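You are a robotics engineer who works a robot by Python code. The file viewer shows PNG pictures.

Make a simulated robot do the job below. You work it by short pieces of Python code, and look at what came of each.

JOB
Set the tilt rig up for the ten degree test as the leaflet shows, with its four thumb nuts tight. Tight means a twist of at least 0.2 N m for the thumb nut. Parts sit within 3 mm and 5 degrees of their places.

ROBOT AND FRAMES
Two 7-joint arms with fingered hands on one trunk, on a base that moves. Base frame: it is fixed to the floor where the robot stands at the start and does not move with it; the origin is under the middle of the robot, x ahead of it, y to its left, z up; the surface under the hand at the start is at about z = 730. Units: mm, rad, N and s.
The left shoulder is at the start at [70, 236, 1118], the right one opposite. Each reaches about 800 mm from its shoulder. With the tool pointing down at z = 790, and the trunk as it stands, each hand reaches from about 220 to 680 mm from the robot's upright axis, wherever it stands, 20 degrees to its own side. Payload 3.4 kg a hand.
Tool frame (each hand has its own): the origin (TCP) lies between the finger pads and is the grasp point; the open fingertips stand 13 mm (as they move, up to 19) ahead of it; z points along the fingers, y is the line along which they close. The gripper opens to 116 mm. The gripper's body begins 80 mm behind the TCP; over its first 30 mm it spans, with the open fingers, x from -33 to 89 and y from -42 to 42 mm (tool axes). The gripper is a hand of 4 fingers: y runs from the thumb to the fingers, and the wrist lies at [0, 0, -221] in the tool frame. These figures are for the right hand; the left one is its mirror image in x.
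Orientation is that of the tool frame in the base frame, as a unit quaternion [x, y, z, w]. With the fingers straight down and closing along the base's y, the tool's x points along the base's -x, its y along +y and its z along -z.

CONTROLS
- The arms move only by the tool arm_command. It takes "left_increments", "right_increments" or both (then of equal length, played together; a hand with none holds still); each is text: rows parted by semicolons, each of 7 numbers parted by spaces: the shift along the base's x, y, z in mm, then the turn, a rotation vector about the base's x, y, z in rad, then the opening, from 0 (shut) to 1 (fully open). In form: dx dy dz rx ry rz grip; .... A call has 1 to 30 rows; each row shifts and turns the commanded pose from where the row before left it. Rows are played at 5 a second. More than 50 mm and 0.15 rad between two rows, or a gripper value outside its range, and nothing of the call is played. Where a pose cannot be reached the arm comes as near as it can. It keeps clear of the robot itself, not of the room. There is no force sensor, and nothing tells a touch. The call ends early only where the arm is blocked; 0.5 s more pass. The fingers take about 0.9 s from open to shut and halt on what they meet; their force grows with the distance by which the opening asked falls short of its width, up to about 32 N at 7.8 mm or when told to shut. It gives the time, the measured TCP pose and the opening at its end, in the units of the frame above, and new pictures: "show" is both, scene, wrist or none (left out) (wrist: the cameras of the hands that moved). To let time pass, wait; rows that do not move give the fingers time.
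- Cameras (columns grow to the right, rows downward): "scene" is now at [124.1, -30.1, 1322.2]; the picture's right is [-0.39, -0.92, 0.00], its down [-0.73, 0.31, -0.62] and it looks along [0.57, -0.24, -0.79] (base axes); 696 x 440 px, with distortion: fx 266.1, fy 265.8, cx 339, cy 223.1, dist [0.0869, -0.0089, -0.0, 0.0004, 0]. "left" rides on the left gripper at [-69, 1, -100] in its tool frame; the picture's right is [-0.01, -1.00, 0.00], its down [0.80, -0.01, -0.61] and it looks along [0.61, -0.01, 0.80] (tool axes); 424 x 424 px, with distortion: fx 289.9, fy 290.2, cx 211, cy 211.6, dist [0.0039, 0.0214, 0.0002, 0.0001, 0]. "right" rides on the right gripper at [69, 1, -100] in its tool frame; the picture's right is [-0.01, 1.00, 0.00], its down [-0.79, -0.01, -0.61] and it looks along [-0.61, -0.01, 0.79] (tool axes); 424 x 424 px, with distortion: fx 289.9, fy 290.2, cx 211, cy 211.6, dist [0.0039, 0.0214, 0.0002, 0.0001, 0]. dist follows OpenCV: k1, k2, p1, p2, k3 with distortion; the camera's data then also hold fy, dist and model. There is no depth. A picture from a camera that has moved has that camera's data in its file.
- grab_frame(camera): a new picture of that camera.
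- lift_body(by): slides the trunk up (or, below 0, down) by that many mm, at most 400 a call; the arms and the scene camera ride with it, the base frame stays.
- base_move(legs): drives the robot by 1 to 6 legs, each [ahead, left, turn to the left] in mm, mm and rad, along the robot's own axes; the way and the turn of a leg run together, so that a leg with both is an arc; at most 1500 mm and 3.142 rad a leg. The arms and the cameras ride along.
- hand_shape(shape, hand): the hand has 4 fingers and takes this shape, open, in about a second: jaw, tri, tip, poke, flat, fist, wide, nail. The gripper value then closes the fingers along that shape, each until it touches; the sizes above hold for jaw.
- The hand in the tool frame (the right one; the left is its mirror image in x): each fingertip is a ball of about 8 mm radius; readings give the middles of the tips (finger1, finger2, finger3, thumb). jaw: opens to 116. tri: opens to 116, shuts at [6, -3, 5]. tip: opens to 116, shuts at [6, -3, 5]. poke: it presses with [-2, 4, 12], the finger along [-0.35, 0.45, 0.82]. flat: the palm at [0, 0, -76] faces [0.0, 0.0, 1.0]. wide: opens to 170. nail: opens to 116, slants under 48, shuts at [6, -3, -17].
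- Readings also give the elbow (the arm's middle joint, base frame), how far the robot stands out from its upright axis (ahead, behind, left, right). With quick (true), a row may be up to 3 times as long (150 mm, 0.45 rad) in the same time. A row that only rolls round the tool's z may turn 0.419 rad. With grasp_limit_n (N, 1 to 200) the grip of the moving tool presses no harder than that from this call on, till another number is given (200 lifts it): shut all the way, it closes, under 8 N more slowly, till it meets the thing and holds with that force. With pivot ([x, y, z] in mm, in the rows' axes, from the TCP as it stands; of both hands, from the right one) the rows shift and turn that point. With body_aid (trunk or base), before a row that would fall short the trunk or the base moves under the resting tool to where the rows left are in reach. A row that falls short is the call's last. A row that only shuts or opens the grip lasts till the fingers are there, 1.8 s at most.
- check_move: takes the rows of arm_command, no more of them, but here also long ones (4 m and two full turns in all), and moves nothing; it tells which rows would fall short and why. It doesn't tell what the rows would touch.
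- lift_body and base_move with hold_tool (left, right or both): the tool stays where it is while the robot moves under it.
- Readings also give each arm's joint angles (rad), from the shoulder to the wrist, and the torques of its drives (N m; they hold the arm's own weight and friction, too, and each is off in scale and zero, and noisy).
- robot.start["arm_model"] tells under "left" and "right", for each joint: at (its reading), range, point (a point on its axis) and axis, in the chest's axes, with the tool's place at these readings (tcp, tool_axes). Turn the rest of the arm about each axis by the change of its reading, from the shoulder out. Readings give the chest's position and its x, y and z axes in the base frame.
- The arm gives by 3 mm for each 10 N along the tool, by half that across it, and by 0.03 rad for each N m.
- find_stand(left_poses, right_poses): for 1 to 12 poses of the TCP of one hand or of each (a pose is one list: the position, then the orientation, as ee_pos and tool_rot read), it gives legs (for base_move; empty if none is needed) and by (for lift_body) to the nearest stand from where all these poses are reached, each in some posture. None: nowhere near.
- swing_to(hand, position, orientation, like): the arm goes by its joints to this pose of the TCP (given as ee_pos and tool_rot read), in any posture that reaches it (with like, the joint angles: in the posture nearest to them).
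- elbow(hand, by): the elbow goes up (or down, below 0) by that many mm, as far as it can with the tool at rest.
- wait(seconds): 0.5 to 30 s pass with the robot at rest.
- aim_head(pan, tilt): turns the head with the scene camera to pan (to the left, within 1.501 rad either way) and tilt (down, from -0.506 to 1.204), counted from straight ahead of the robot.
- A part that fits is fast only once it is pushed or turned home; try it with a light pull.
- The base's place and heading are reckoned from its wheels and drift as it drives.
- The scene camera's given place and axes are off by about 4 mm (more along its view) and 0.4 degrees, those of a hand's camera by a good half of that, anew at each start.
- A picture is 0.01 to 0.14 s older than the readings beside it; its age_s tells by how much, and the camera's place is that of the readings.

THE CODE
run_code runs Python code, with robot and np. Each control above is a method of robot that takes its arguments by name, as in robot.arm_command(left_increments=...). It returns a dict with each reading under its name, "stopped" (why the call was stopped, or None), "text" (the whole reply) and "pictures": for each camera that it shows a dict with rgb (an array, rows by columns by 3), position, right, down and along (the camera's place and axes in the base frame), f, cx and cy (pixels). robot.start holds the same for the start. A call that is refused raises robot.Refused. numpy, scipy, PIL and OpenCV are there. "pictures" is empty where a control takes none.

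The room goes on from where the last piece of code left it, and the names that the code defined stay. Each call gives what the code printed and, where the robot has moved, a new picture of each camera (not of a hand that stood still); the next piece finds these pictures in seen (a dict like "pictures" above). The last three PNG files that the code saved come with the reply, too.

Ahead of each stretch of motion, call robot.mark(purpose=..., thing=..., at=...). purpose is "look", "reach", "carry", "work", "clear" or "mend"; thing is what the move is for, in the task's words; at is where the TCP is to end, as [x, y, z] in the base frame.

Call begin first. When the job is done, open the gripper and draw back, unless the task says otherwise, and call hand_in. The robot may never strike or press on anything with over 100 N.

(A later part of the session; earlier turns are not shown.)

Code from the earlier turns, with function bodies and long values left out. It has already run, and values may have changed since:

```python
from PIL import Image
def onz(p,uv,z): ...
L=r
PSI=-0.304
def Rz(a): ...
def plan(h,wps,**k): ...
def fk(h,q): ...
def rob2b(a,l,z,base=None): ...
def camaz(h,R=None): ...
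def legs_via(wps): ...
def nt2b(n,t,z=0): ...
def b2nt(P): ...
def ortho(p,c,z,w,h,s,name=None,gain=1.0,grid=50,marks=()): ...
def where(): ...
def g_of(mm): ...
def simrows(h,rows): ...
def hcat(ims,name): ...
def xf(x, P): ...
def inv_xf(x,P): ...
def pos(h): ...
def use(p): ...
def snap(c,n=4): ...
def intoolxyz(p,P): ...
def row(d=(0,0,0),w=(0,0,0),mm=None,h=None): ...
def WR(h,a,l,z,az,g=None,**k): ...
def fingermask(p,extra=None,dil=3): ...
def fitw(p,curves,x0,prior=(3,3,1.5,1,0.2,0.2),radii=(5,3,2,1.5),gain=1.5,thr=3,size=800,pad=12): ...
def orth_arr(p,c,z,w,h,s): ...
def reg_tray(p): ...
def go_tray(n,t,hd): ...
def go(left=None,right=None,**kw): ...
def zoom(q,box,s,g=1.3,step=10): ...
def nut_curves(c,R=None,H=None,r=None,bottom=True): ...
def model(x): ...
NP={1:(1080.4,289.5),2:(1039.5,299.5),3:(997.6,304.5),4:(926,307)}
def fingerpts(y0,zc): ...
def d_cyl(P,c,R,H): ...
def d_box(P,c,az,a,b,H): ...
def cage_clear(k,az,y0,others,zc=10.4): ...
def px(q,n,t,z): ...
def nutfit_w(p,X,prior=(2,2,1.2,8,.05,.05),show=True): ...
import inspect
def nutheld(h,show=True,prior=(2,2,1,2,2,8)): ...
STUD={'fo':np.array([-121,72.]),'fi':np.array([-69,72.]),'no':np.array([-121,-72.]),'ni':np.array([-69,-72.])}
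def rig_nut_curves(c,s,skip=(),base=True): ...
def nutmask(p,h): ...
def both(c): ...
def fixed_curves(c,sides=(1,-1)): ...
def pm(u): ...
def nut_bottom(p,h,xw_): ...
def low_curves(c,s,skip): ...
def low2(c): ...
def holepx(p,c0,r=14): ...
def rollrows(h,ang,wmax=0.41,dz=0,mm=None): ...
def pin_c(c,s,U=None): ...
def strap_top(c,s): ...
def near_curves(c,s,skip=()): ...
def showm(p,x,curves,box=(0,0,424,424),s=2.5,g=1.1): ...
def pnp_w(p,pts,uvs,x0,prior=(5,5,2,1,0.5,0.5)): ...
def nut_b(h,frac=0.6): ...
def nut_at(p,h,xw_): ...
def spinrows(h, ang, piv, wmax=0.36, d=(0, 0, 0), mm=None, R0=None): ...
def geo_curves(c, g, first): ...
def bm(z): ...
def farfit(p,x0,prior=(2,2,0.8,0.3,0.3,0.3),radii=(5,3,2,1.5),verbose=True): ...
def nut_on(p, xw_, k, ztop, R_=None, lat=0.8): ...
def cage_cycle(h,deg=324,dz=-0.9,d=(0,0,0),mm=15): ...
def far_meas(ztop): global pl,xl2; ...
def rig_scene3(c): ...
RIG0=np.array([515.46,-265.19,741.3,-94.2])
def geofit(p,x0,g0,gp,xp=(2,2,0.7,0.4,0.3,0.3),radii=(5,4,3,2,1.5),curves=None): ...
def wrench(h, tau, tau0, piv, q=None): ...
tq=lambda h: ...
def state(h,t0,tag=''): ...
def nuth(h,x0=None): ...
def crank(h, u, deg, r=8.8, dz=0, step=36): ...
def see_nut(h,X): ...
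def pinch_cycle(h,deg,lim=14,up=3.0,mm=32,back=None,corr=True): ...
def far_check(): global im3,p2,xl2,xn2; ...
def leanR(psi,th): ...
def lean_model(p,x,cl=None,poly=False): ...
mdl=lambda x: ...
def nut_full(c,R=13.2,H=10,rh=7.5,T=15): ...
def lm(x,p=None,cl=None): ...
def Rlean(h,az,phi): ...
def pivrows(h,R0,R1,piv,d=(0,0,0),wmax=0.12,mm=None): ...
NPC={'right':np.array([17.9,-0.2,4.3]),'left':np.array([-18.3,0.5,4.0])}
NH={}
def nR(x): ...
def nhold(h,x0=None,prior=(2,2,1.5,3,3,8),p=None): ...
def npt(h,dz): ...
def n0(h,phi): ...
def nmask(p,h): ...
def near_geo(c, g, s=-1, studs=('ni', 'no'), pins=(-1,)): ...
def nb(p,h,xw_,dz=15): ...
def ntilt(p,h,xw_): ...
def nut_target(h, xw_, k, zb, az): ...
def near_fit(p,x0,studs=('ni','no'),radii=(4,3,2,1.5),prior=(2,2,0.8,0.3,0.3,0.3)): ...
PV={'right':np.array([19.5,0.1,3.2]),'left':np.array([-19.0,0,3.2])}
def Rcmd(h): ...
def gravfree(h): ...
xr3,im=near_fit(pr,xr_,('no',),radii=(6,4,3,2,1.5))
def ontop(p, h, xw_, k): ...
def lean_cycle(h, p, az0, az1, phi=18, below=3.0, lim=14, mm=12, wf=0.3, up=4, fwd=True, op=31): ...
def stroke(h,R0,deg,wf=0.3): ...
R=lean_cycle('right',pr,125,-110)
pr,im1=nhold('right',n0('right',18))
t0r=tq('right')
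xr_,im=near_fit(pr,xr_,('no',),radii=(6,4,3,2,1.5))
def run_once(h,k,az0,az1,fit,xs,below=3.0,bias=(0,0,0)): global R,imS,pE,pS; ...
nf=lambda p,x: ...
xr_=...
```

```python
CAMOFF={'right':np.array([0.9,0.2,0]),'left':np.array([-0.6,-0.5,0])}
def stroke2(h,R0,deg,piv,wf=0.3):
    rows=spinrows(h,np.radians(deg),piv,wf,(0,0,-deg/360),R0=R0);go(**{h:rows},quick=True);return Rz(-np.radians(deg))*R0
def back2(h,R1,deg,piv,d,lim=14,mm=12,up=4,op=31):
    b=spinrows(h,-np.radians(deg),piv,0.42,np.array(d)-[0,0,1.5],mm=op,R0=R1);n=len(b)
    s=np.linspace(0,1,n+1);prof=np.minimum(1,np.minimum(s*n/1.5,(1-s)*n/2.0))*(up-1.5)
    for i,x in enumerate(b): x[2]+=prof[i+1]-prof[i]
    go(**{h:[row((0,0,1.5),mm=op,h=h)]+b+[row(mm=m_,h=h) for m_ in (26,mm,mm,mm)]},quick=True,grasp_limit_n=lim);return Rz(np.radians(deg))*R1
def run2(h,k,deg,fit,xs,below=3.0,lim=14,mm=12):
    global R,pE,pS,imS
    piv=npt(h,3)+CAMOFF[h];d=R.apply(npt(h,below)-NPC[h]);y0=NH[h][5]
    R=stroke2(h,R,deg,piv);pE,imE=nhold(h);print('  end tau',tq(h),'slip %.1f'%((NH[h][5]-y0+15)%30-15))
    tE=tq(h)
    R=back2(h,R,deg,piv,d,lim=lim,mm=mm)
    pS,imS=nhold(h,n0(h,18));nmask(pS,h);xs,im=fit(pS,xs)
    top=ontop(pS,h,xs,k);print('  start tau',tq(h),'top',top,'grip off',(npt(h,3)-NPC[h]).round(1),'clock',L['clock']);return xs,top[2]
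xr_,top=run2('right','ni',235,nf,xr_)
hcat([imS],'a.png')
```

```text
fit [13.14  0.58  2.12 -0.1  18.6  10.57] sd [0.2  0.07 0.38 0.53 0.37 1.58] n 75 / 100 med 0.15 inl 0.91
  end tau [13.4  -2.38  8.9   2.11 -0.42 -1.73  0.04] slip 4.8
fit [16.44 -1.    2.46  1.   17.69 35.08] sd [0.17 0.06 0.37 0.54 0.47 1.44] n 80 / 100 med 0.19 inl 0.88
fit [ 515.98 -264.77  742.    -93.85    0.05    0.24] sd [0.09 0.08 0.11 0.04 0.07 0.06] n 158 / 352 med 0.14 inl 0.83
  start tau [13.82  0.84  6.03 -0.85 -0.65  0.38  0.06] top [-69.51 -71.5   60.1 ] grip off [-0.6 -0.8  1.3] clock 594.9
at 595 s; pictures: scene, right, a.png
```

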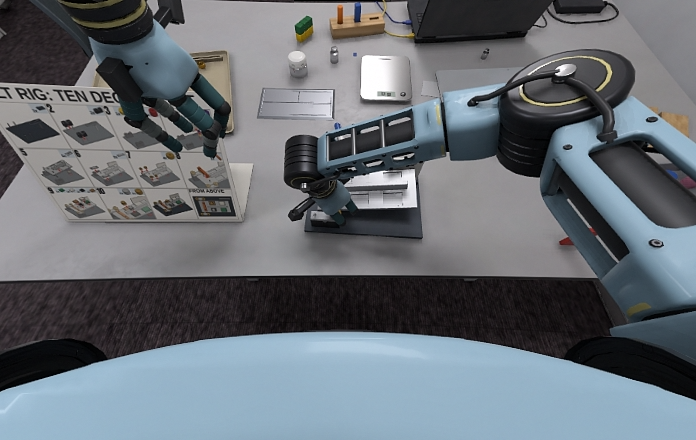

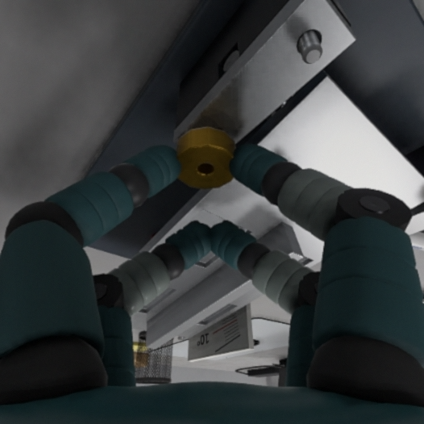

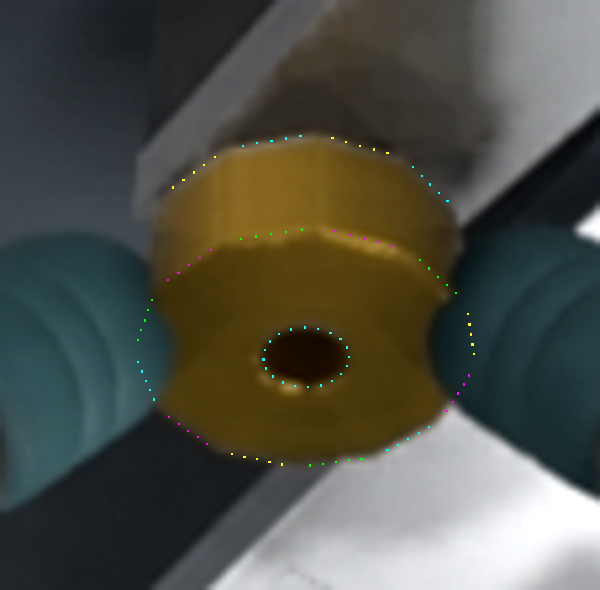

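```python
qE=[1.29,0.384,-1.738,1.665,-1.862,1.07,1.682]
F=wrench('right',[13.4,-2.38,8.9,2.11,-0.42,-1.73,0.04],np.array([11.53,0.87,5.55,0.81,-0.29,-0.17,-0.01]),[19,0,4],qE);print(F.round(2))
# a pivot error e (tool frame) leaves the hand off by (R^-1 - I) e at the stroke's end
c_,s_=np.cos(np.radians(235)),np.sin(np.radians(235));M=np.eye(2)-np.array([[c_,s_],[-s_,c_]])
e=np.linalg.solve(M,F[:2]/4.5);print(e)
CAMOFF['right'][:2]+=0.6*np.clip(e,-1,1)*np.array([1,1])*0
xr_,top=run2('right','ni',235,nf,xr_,below=2.6)
hcat([imS],'a.png')
```

```text
[-7.46  0.83 -2.11  0.07  0.03  0.03]
[-0.88 -0.34]
fit [15.72 -0.43  2.66 -0.14 18.92 31.12] sd [0.17 0.06 0.35 0.5  0.37 1.42] n 79 / 100 med 0.1 inl 0.86
  end tau [14.2  -1.98  8.96  1.55 -0.55 -1.76 -0.03] slip -4.0
fit [19.04  0.26  1.73  0.42 18.64 -0.27] sd [0.18 0.05 0.39 0.52 0.48 1.59] n 79 / 100 med 0.13 inl 0.81
fit [ 513.6  -264.79  742.42  -93.92   -0.1     0.15] sd [0.09 0.1  0.12 0.04 0.08 0.08] n 152 / 352 med 0.17 inl 0.84
  start tau [13.25  0.49  6.13  0.09 -0.17  0.14  0.01] top [-69.49 -71.53  59.59] grip off [2.1 0.4 0.6] clock 602.3
at 602 s; pictures: scene, right, a.png
```

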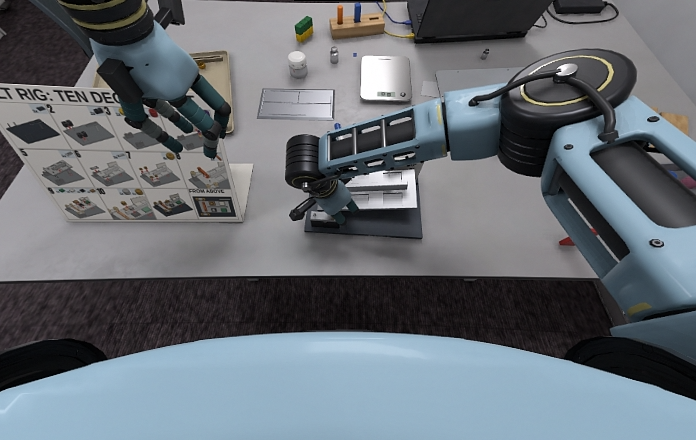

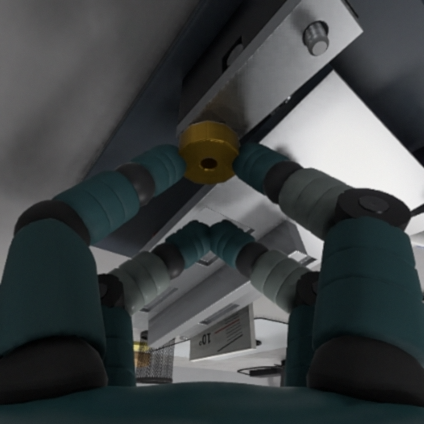

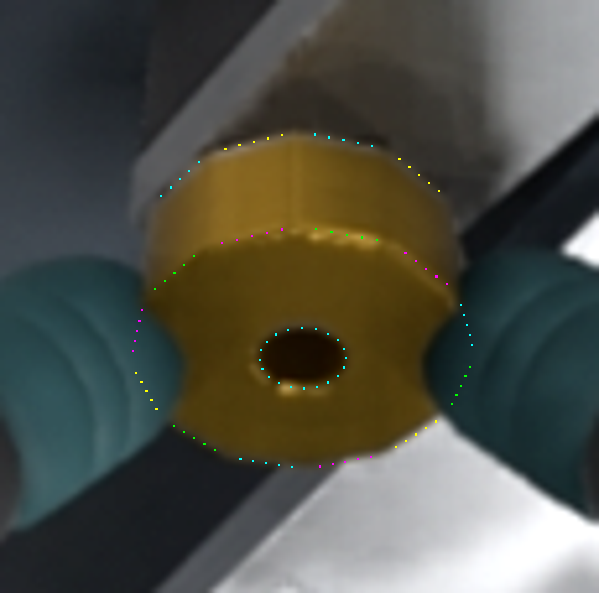

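```python
CAMOFF['right']=np.array([-0.1,-0.1,0])
def grav(h,q):
    # wrist-side gravity torques of a 1.3 kg hand, 110 mm from the wrist
    pp,RR,pts,ax=fk(h,q);c=pp+RR@np.array([0,0,-111.]);return np.array([np.dot(np.cross(a,(c-p)/1000),[0,0,1.3*9.81]) for p,a in zip(np.array(pts)[:7],ax)])
def base(h): return tq(h)-grav(h,L[h+'_joint angles'])
def load(h,b,piv):
    w=wrench(h,tq(h)-grav(h,L[h+'_joint angles']),b,piv);up=Rcmd(h).inv().apply([0,0,-1]);return w[:3].round(1),round(float(w[3:]@up),3)
b0=base('right');piv=npt('right',3)+CAMOFF['right'];d_fix=R.apply(npt('right',2.6)-NPC['right']);done=0
def seg_turn(h,deg,wf=0.3):
    global R,done,imE
    y0=NH[h][5];R=stroke2(h,R,deg,piv,wf);done+=deg;pE,imE=nhold(h);F,M=load(h,b0,piv);s=(NH[h][5]-y0+15)%30-15
    print('  turned',done,'F',F,'twist',M,'j7',tq(h)[6],'slip %.1f'%s);return M,s
for deg in (115,120):
    M,s=seg_turn('right',deg)
    if M>0.13: break
hcat([imE],'a.png')
```

```text
fit [18.52  0.94  3.22  0.36 16.78 30.36] sd [0.22 0.07 0.46 0.58 0.41 1.6 ] n 80 / 100 med 0.21 inl 0.74
  turned 115 F [-0.6 -1.4  3. ] twist -0.047 j7 -0.05 slip 0.6
fit [19.24  0.42  2.38  0.27 18.39 31.07] sd [0.19 0.06 0.42 0.54 0.4  1.53] n 79 / 100 med 0.16 inl 0.72
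  turned 235 F [ 1.5  0.8 -0.9] twist -0.023 j7 -0.02 slip 0.7
at 606 s; pictures: scene, right, a.png
```

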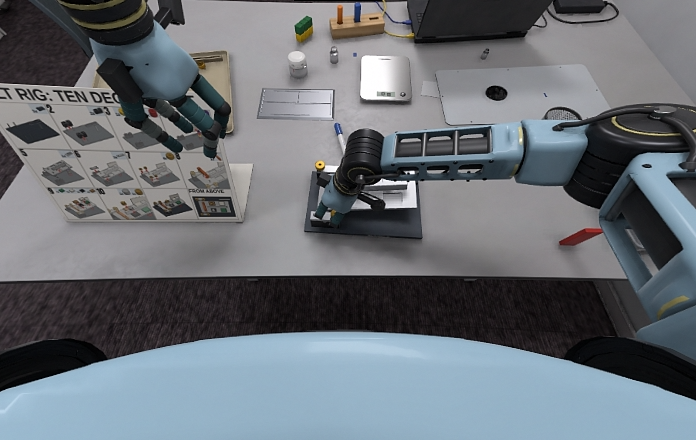

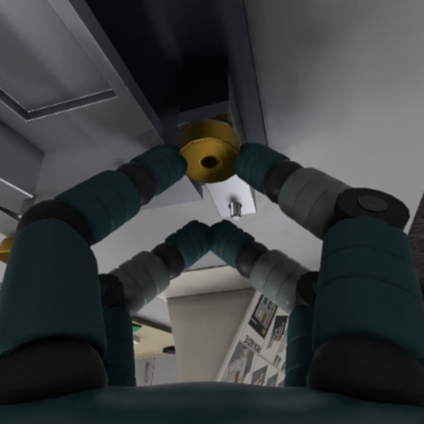

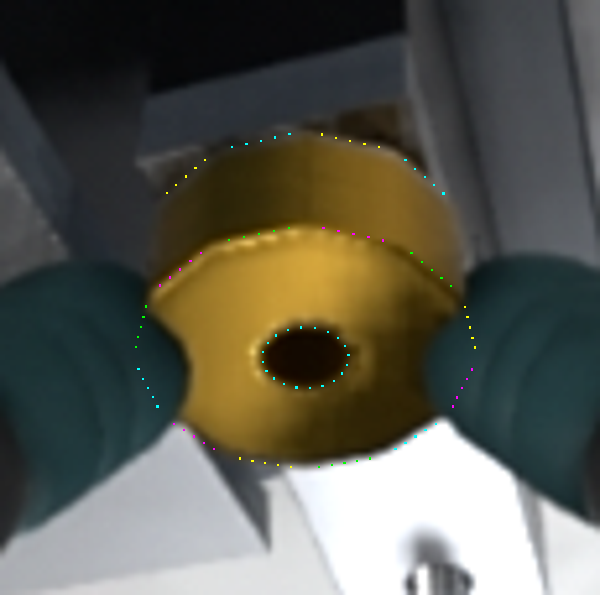

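```python
R=back2('right',R,235,piv,d_fix*0.8,lim=30,mm=10)
pS,imS=nhold('right',n0('right',18));nmask(pS,'right');xr_,im=nf(pS,xr_);print('top',ontop(pS,'right',xr_,'ni'),'grip off',(npt('right',3)-NPC['right']).round(1),L['right_fingertips'])
b0=base('right');piv=npt('right',3)+CAMOFF['right'];d_fix=R.apply(npt('right',2.6)-NPC['right']);done=0
for deg in (60,60,60,55):
    M,s=seg_turn('right',deg)
    if M>0.10 or abs(s)>6: break
hcat([imS,imE],'a.png')
```

```text
fit [17.83  0.36  1.62  0.82 18.   -3.69] sd [0.18 0.06 0.4  0.55 0.5  1.61] n 77 / 100 med 0.23 inl 0.86
fit [ 514.8  -265.75  741.74  -93.99   -0.05    0.14] sd [0.09 0.11 0.11 0.04 0.08 0.08] n 150 / 352 med 0.15 inl 0.84
top [-69.51 -71.5   58.87] grip off [0.9 0.5 0.5] [[19.3, 16.5, 3.9], [-18.8, 4.7, -1.5], [-20.2, -5.6, -0.9], [19.6, -16.2, 3.1]]
fit [17.48  0.26  2.4  -0.7  20.3  -5.99] sd [0.2  0.06 0.42 0.5  0.35 1.57] n 76 / 100 med 0.19 inl 0.76
  turned 60 F [ 0.2 -1.1 -0.7] twist 0.029 j7 -0.06 slip -2.3
fit [17.1   0.58  3.38 -0.47 19.3  -8.03] sd [0.18 0.06 0.38 0.55 0.34 1.46] n 76 / 100 med 0.14 inl 0.8
  turned 120 F [-1.6 -3.9  1.8] twist 0.203 j7 0.07 slip -2.0
at 613 s; pictures: scene, right, a.png
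```

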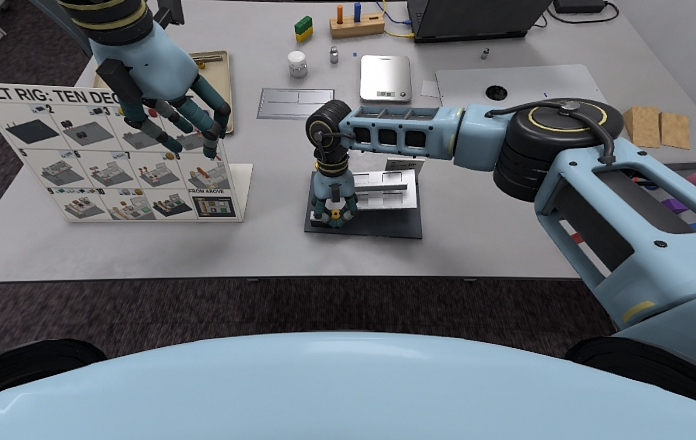

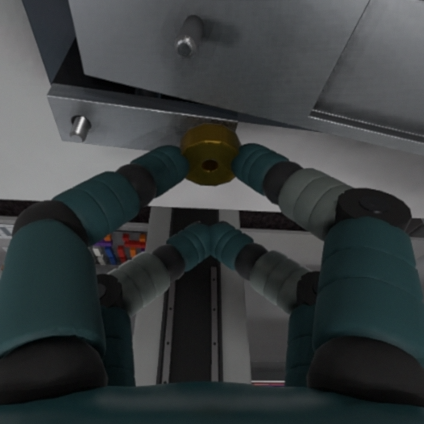

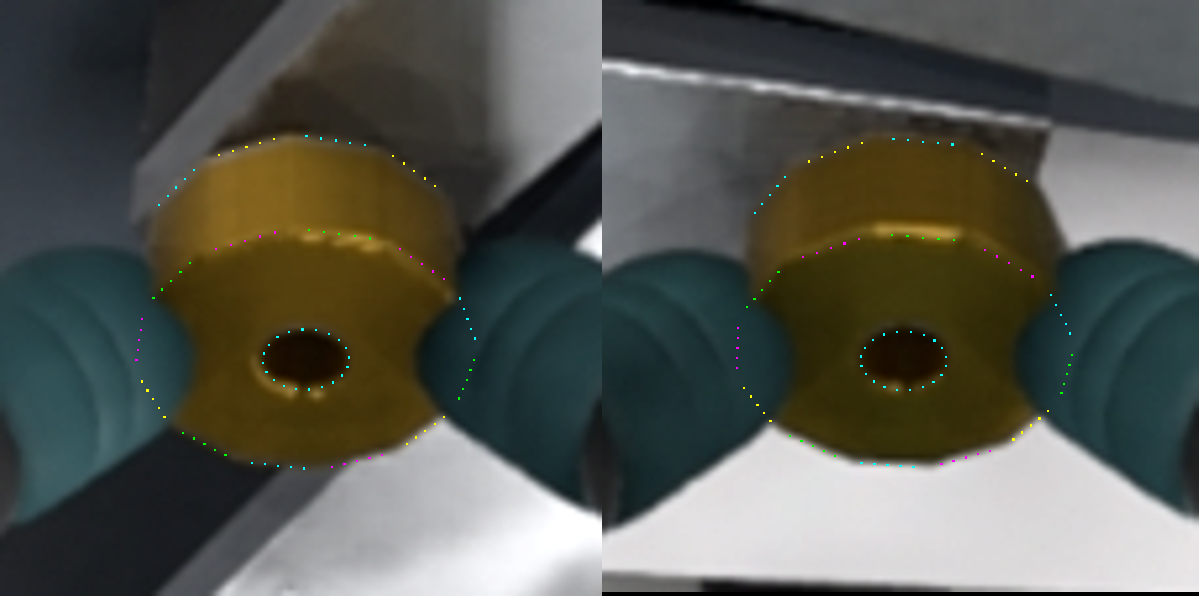

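```python
def seg_turn(h,deg,wf=0.3,dz=None):
    global R,done,imE
    y0=NH[h][5];go(**{h:spinrows(h,np.radians(deg),piv,wf,(0,0,-deg/360 if dz is None else dz),R0=R)},quick=wf>0.15);R=Rz(-np.radians(deg))*R
    done+=deg;pE,imE=nhold(h);F,M=load(h,b0,piv);s=(NH[h][5]-y0+15)%30-15
    print('  turned',done,'F',F,'twist',M,'j7',tq(h)[6],'slip %.1f'%s,L[h+'_fingertips']);return M,s
M,s=seg_turn('right',26,0.13,-1.2)
hcat([imE],'a.png')
```

```text
fit [17.7   0.36  2.87 -0.65 17.49 17.15] sd [0.16 0.06 0.34 0.58 0.33 1.46] n 81 / 105 med 0.17 inl 0.9
  turned 146 F [-1.2 -2.3  2.7] twist 0.317 j7 0.21 slip -4.8 [[18.9, 16.3, 2.6], [-18.8, 4.7, -1.5], [-20.2, -5.6, -0.9], [18.4, -16.1, 3.2]]
at 615 s; pictures: scene, right, a.png
```

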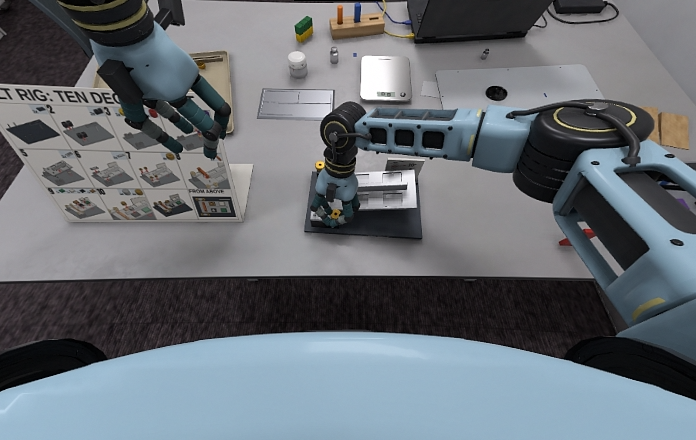

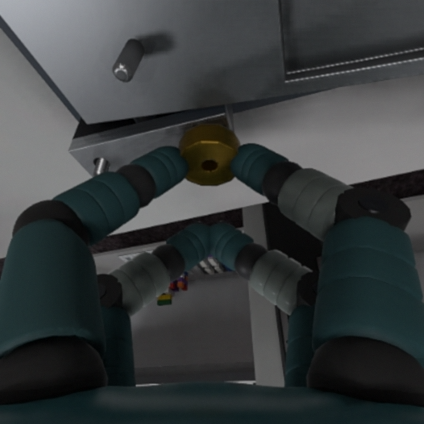

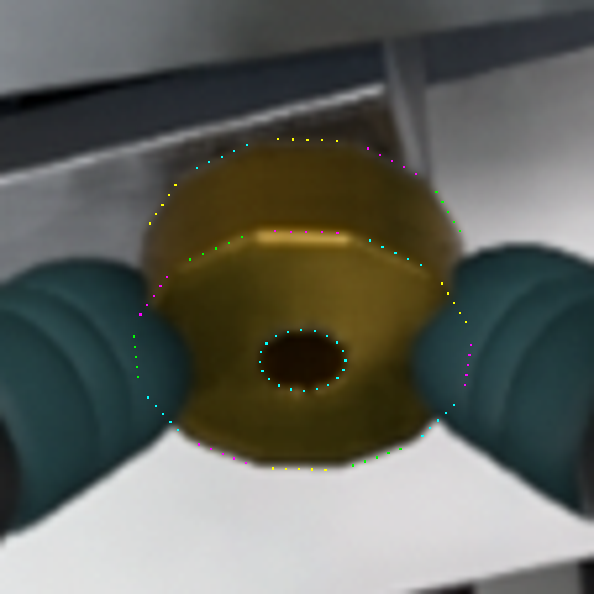

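```python
M,s=seg_turn('right',16,0.12,-0.3)
hcat([imE],'a.png')
```

```text
fit [17.57  0.12  2.46 -0.48 16.92  9.88] sd [0.21 0.05 0.42 0.53 0.4  1.51] n 75 / 100 med 0.14 inl 0.91
  turned 162 F [ 0.  -2.6  5.2] twist 0.385 j7 0.27 slip -7.3 [[18.9, 16.3, 2.6], [-18.8, 4.7, -1.5], [-20.2, -5.6, -0.9], [18.4, -16.1, 3.2]]
at 616 s; pictures: scene, right, a.png
```

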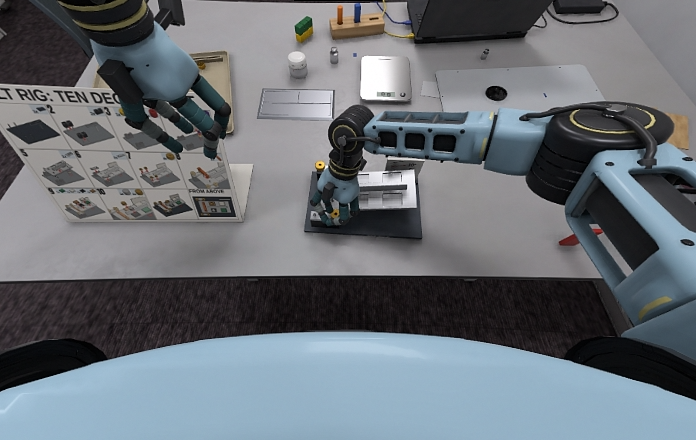

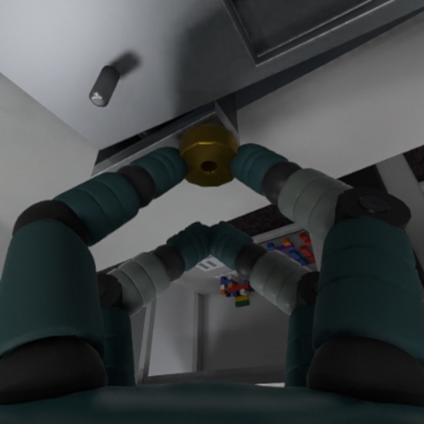

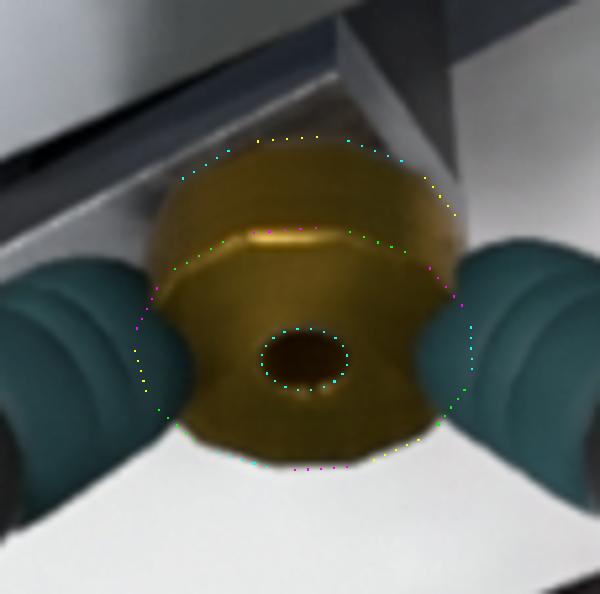

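```python
h='right'
robot.mark(purpose="clear",thing="thumb nut",at=[float(v) for v in rob2b(400,-200,1070)])
go(None,[row((0,0,0.5),mm=24,h=h),row((0,0,2),mm=32,h=h)])
pE,imE=nhold('right');rp=b2nt(pos('right'))
rr=plan('right',[dict(p=pos('right')+[0,0,45],R=R,g=g_of(32),v=22),WR('right',400,-200,1070,0,32)],vmax=42);simrows('right',rr)
go(None,rr)
ps=snap('scene',8)
xs,im=fitw(ps,rig_scene3,np.r_[RIG0,0,0],prior=(5,5,0.3,2,0.01,0.01),radii=(4,3,2,1.5),gain=1.2)
RREF=orth_arr(ps,(500,-267),741,400,280,1.0)
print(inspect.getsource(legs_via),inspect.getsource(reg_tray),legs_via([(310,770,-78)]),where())
hcat([imE,im],'a.png')
```

```text
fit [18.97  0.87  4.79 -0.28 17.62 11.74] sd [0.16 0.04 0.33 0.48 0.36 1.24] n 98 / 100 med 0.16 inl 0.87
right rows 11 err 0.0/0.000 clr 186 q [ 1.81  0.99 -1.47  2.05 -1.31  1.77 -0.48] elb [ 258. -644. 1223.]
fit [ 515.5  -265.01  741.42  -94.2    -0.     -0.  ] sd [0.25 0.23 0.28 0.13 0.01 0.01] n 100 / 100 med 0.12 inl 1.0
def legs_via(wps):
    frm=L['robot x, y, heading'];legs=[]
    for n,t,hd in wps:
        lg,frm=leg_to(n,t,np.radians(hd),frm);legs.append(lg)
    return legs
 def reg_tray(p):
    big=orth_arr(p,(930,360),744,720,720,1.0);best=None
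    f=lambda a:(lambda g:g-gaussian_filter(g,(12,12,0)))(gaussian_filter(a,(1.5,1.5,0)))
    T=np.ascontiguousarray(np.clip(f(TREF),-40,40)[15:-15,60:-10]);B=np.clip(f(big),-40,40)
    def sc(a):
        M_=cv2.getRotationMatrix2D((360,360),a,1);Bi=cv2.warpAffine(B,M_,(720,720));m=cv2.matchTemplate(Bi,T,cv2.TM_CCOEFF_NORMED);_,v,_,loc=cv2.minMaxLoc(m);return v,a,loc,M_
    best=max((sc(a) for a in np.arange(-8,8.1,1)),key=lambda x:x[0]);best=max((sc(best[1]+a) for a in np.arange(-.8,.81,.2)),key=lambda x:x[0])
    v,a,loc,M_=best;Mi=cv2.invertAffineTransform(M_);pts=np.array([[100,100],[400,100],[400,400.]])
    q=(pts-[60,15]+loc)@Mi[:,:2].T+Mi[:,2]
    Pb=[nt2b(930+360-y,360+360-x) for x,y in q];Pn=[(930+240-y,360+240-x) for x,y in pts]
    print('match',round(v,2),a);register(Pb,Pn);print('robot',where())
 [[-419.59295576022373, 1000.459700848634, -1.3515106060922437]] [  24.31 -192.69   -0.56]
at 620 s; pictures: scene, right, a.png
```

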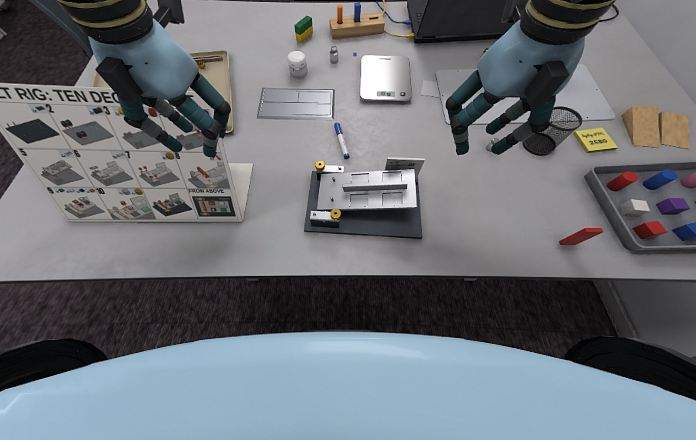

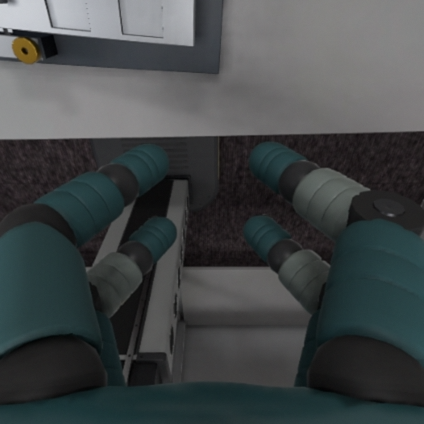

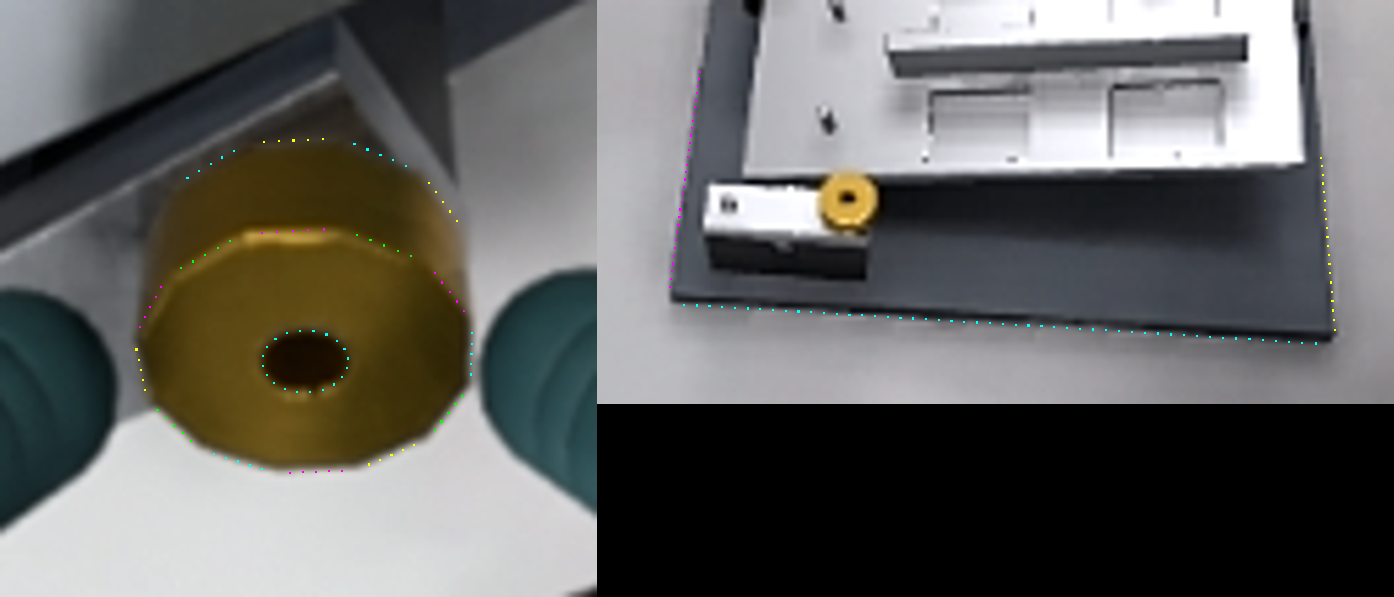

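```python
pr=snap('right',6);pl=snap('left',6)
hcat([zoom(pl,(60,200,360,350),3,1.8,20),zoom(pr,(60,200,360,390),3,1.8,20)],'a.png')
print(b2nt(onz(pr,(220,268),0)))
for uv in ((160,275),(250,262)): print(b2nt(onz(pl,uv,0)))
# path of the first leg
a,l,th=legs_via([(310,770,-78)])[0];p=where()[:2].copy();hd=np.radians(where()[2]);P_=[]
for i in range(50): p=p+Rz(hd+th*(i+.5)/50).apply([a/50,l/50,0])[:2];P_.append([*p,np.degrees(hd+th*(i+1)/50)])
print(np.array(P_)[::5].round())
```

```text
[[-797.97 -421.13    0.  ]]
[[-821.05  531.3     0.  ]]
[[-798.39  -22.93    0.  ]]
[[  16. -172.   -2.]
 [ -15.  -69.  -10.]
 [ -32.   38.  -18.]
 [ -34.  147.  -25.]
 [ -22.  254.  -33.]
 [   4.  360.  -41.]
 [  45.  460.  -49.]
 [  99.  554.  -56.]
 [ 165.  640.  -64.]
 [ 242.  717.  -72.]]
at 620 s; pictures: a.png
```

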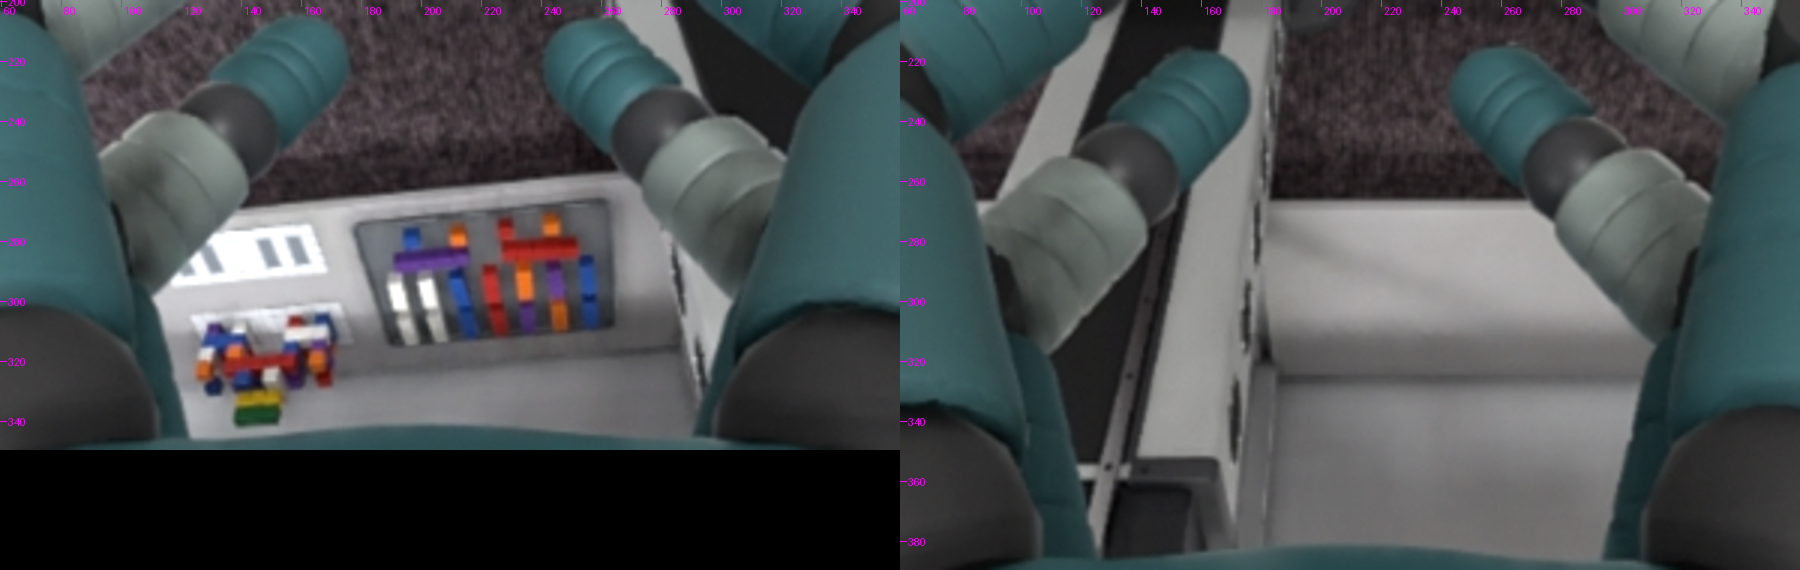

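```python
robot.mark(purpose="reach",thing="thumb nuts",at=[float(v) for v in nt2b(1040,300,800)])
ps=go_tray(1005,755,-93)
ortho(ps,(1010,330),747,240,280,4.0,'a.png',1.1,grid=20,marks=[NP[1],NP[3]])
```

```text
match 0.97 1.3999999999999997
reg PSI -0.4446 ORG [-193.2   104.99    0.  ] res [0. 0. 0.]
robot [1007.88  752.65  -93.7 ]
at 630 s; pictures: scene, right, left, a.png
```

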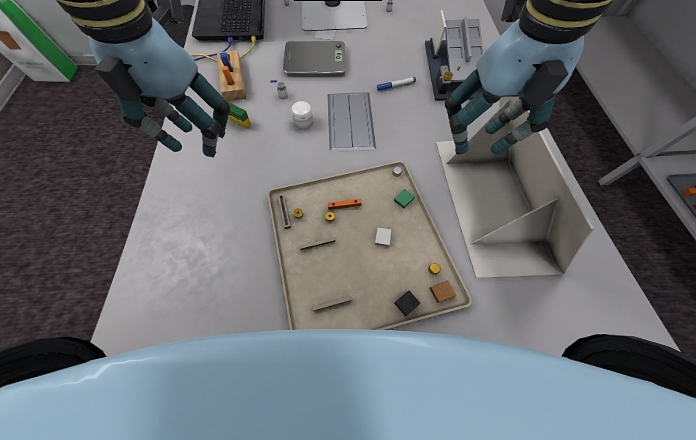

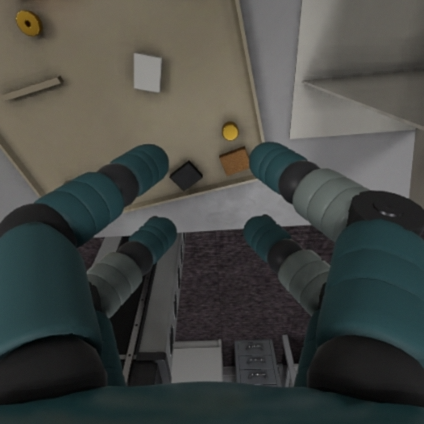

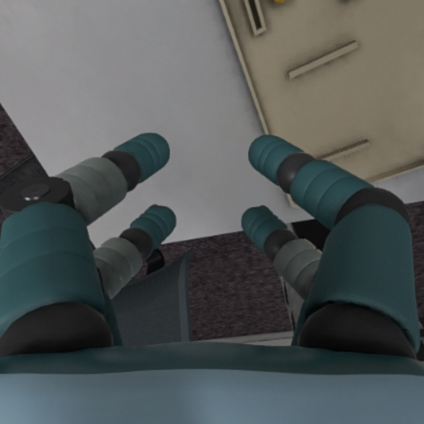

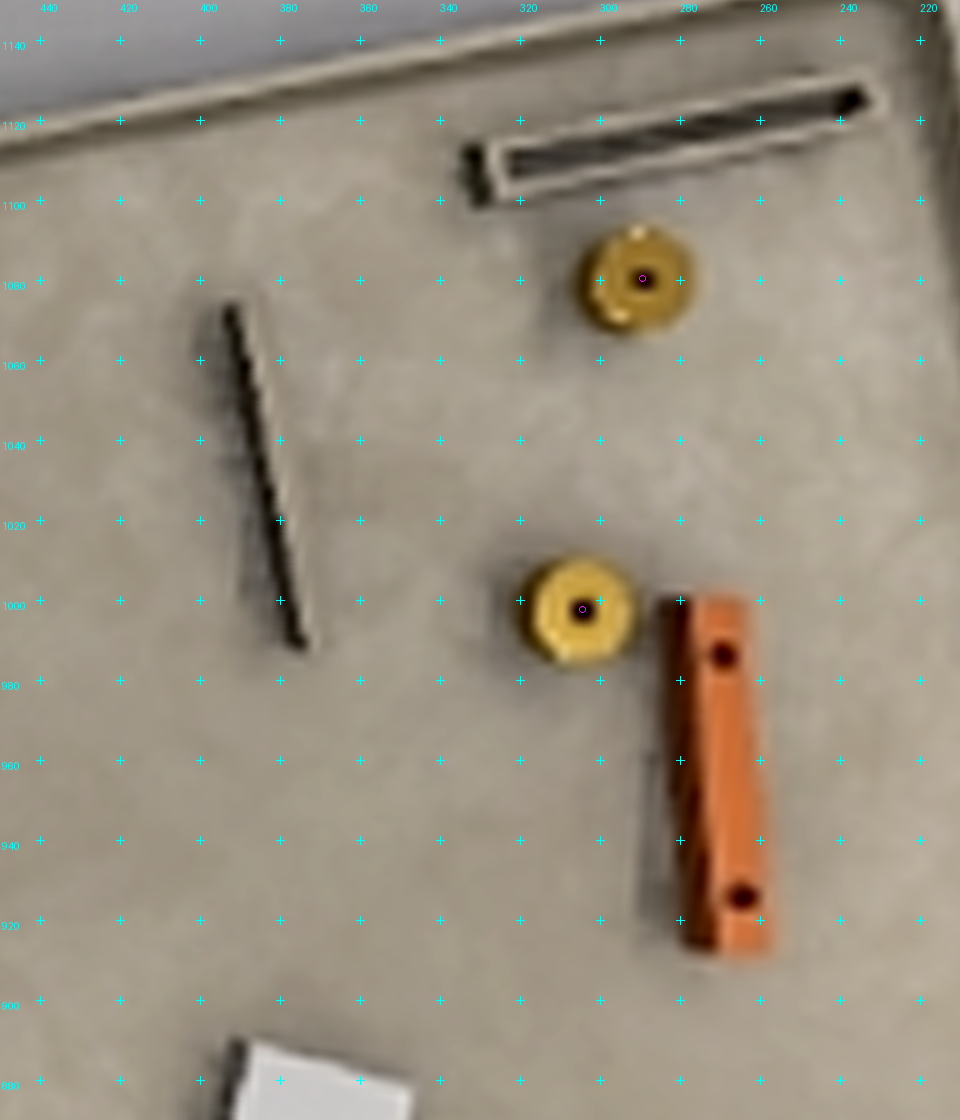

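```python
PHI=21
def WN(h,n,t,ztop,az,phi=None,g=None,dz=0,below=4,**k):
    R=Rlean(h,az,PHI if phi is None else phi);return dict(p=nt2b(n,t,ztop-below+dz)-R.apply(NPC[h]),R=R,g=None if g is None else g_of(g),**k)
rl=plan('left',[WN('left',*NP[1],747.2,5,g=34,dz=75),WN('left',*NP[1],747.2,8,g=34,dz=24,v=18)],vmax=36,wmax=0.145)
rr=plan('right',[WN('right',900,330,900,-90,g=34)],vmax=20)
simrows('left',rl);simrows('right',rr)
robot.mark(purpose="reach",thing="thumb nut",at=[float(v) for v in WN('left',*NP[1],747.2,8)['p']])
go(rl,rr)
pl=snap('left',6);pl['mask']=fingermask(pl,dil=2);XN,im=nutfit_w(pl,np.r_[NP[1],746.8,0],prior=(2,2,1.0,8,.05,.05))
hcat([Image.fromarray(pl['rgb']).resize((640,640),Image.LANCZOS),im],'a.png')
```

```text
left rows 18 err 0.0/0.000 clr 422 q [ 1.5   0.64 -2.1   1.68 -1.56  0.67  1.2 ] elb [1367.  425. 1147.]
right rows 12 err 0.0/0.000 clr 105 q [ 1.49  0.45 -1.67  1.53 -1.32  1.63 -0.56] elb [ 658.  446. 1156.]
fit [1080.26  289.36  746.1    27.74    0.      0.01] sd [0.25 0.05 0.3  1.41 0.05 0.05] n 100 / 100 med 0.29 inl 0.85
at 635 s; pictures: scene, right, left, a.png
```

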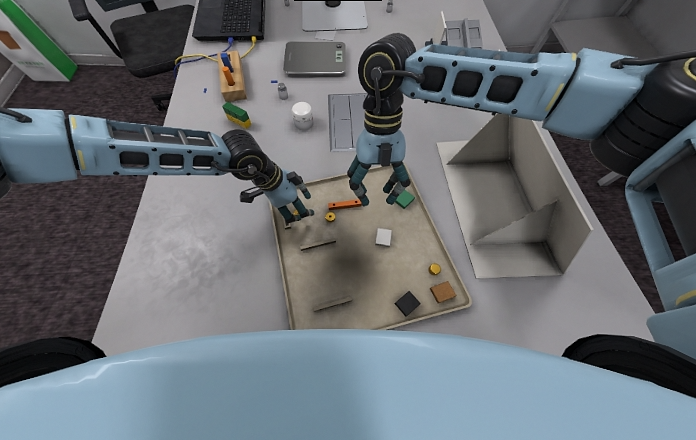

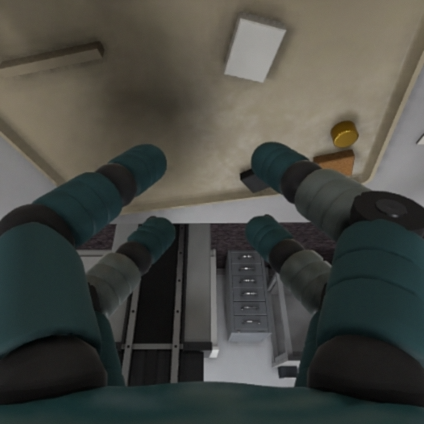

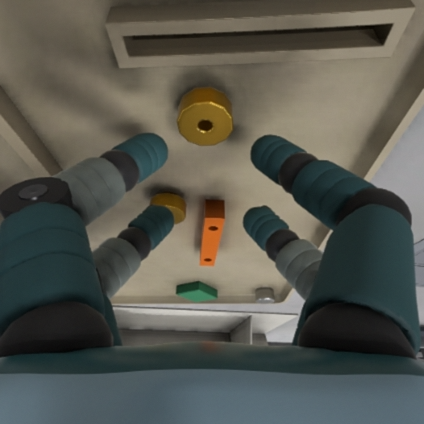

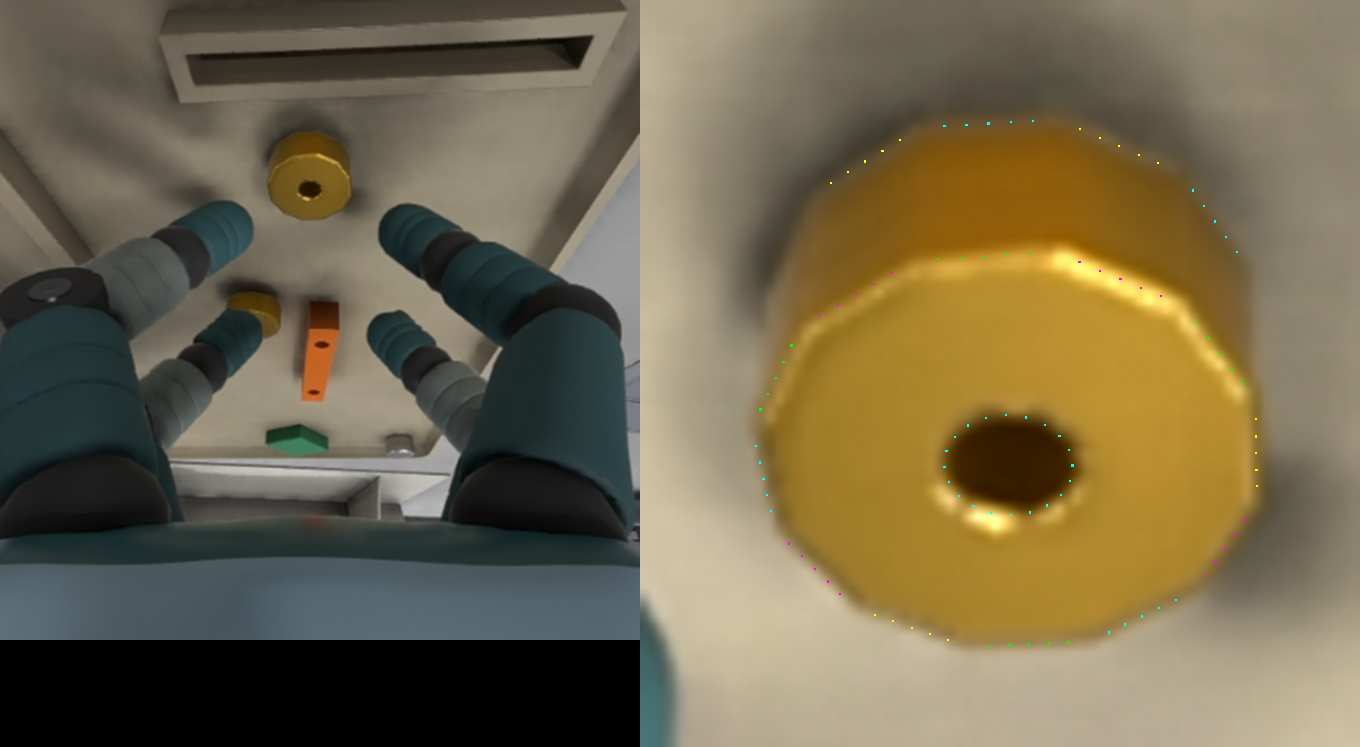

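```python
def pick_nut(h,p,XN,az,lim=16):
    use(p);R=Rlean(h,az,PHI);P=xf(XN,[[0,0,-4]])[0]-R.apply(NPC[h])
    go(**{h:plan(h,[dict(p=P+[0,0,10],R=R,g=g_of(33),v=10),dict(p=P+[0,0,0.3],R=R,v=6)])})
    p=snap(h,6);p['mask']=fingermask(p,dil=2);XN,im=nutfit_w(p,XN,prior=(2,2,1.5,8,.05,.05));e=intoolxyz(p,xf(XN,[[0,0,-4]])[0])-NPC[h];print('off',e)
    if np.abs(e).max()>3.5: hcat([im],'a.png');return None
    go(**{h:[row(R.apply(e),mm=28,h=h)]+[row(mm=10,h=h)]*4},grasp_limit_n=lim)
    p1,im1=nhold(h,n0(h,PHI));print(L[h+'_fingertips'])
    robot.mark(purpose="carry",thing="thumb nut",at=[float(v) for v in pos(h)+[0,0,20]])
    go(**{h:[row((0,0,4),h=h),row((0,0,8),h=h),row((0,0,8),h=h)]})
    p2,im2=nhold(h);print(L[h+'_fingertips']);hcat([im1,im2],'a.png');return R
RL_=pick_nut('left',pl,XN,12.7)
```

```text
fit [1080.44  288.91  747.29   28.46    0.      0.01] sd [0.2  0.05 0.2  1.21 0.05 0.05] n 105 / 105 med 0.19 inl 0.89
off [-1.07 -0.38 -0.11]
fit [-16.96  -0.4   -0.12   1.38 -19.29  18.48] sd [0.18 0.06 0.39 0.5  0.37 1.41] n 83 / 100 med 0.16 inl 0.93
[[-19.1, 16.4, 3.8], [19.4, 5.7, -0.5], [18.5, -5.5, 0.7], [-18.2, -17.7, 2.5]]
fit [-16.43  -0.49   0.92   1.6  -18.66  18.23] sd [0.17 0.05 0.36 0.49 0.37 1.37] n 84 / 100 med 0.17 inl 0.98
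[[-18.5, 15.2, 2.7], [19.4, 5.7, -0.5], [18.8, -5.2, 0.2], [-18.2, -17.7, 2.5]]
at 638 s; pictures: scene, left, a.png
```

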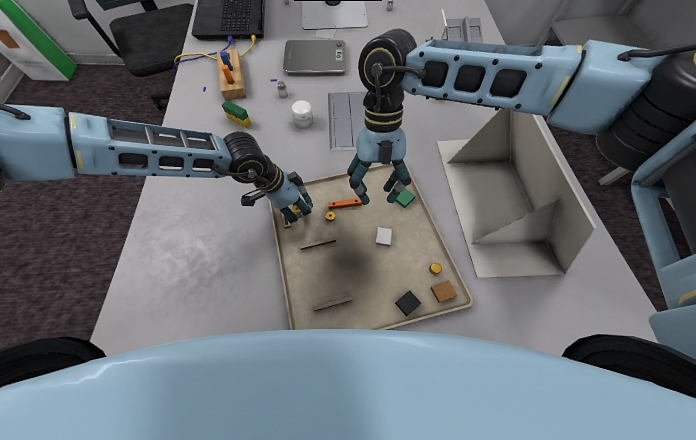

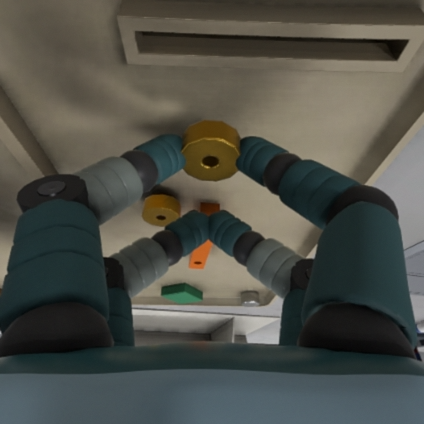

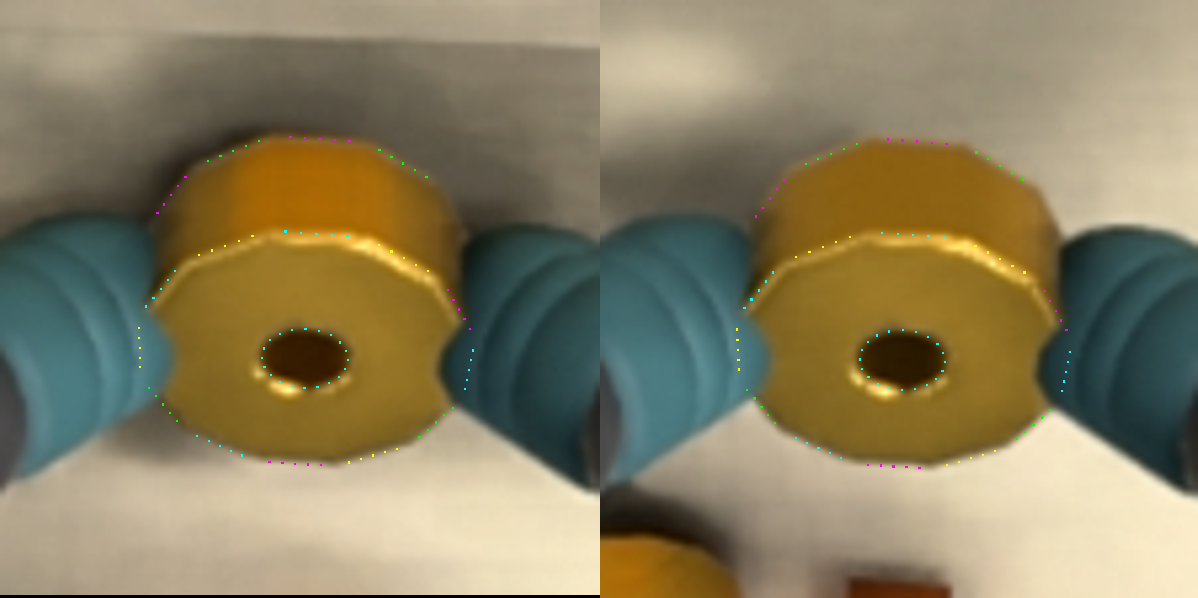

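```python
hd=where()[2]
def WT(h,azr,g=None,z=1070,phi=None,**k):
    return dict(p=rob2b(400,200 if h=='left' else -200,z),R=Rlean(h,where()[2]+azr,PHI if phi is None else phi),g=None if g is None else g_of(g),**k)
rl=plan('left',[dict(p=pos('left')+[0,0,70],R=RL_,v=25),WT('left',125,phi=19)],vmax=36)
rr=[row(h='right')]*3+plan('right',[WN('right',NP[3][0]-8,NP[3][1],747.2,-90,g=34,dz=65),WN('right',*NP[3],747.2,-90,g=34,dz=24,v=16)],vmax=26)
simrows('left',rl);simrows('right',rr)
robot.mark(purpose="reach",thing="thumb nut",at=[float(v) for v in WN('right',*NP[3],747.2,-90)['p']])
go(rl,rr)
p2,im2=nhold('left');print(L['left_fingertips'])
pr=snap('right',6);pr['mask']=fingermask(pr,dil=2);XN,im=nutfit_w(pr,np.r_[NP[3],746.8,0],prior=(2,2,1.0,8,.05,.05))
hcat([Image.fromarray(pr['rgb']).resize((640,640),Image.LANCZOS),im,im2],'a.png')
```

```text
left rows 12 err 0.0/0.000 clr 419 q [ 2.18  1.27 -1.86  2.23 -1.25  1.37  1.57] elb [1486.  558. 1232.]
right rows 13 err 0.0/0.000 clr 102 q [ 1.26 -0.03 -1.77  0.89 -1.42  1.47 -0.72] elb [ 789.  437. 1088.]
fit [-16.96  -1.02  -0.88   0.11 -19.98  19.16] sd [0.18 0.06 0.39 0.52 0.45 1.45] n 87 / 105 med 0.25 inl 0.69
[[-18.5, 15.2, 2.7], [19.4, 5.7, -0.5], [18.8, -5.2, 0.2], [-17.5, -18.4, 2.9]]
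fit [997.73 305.84 746.9    5.07   0.01   0.01] sd [0.06 0.27 0.3  1.61 0.05 0.05] n 100 / 100 med 0.39 inl 0.69
at 642 s; pictures: scene, right, left, a.png
```

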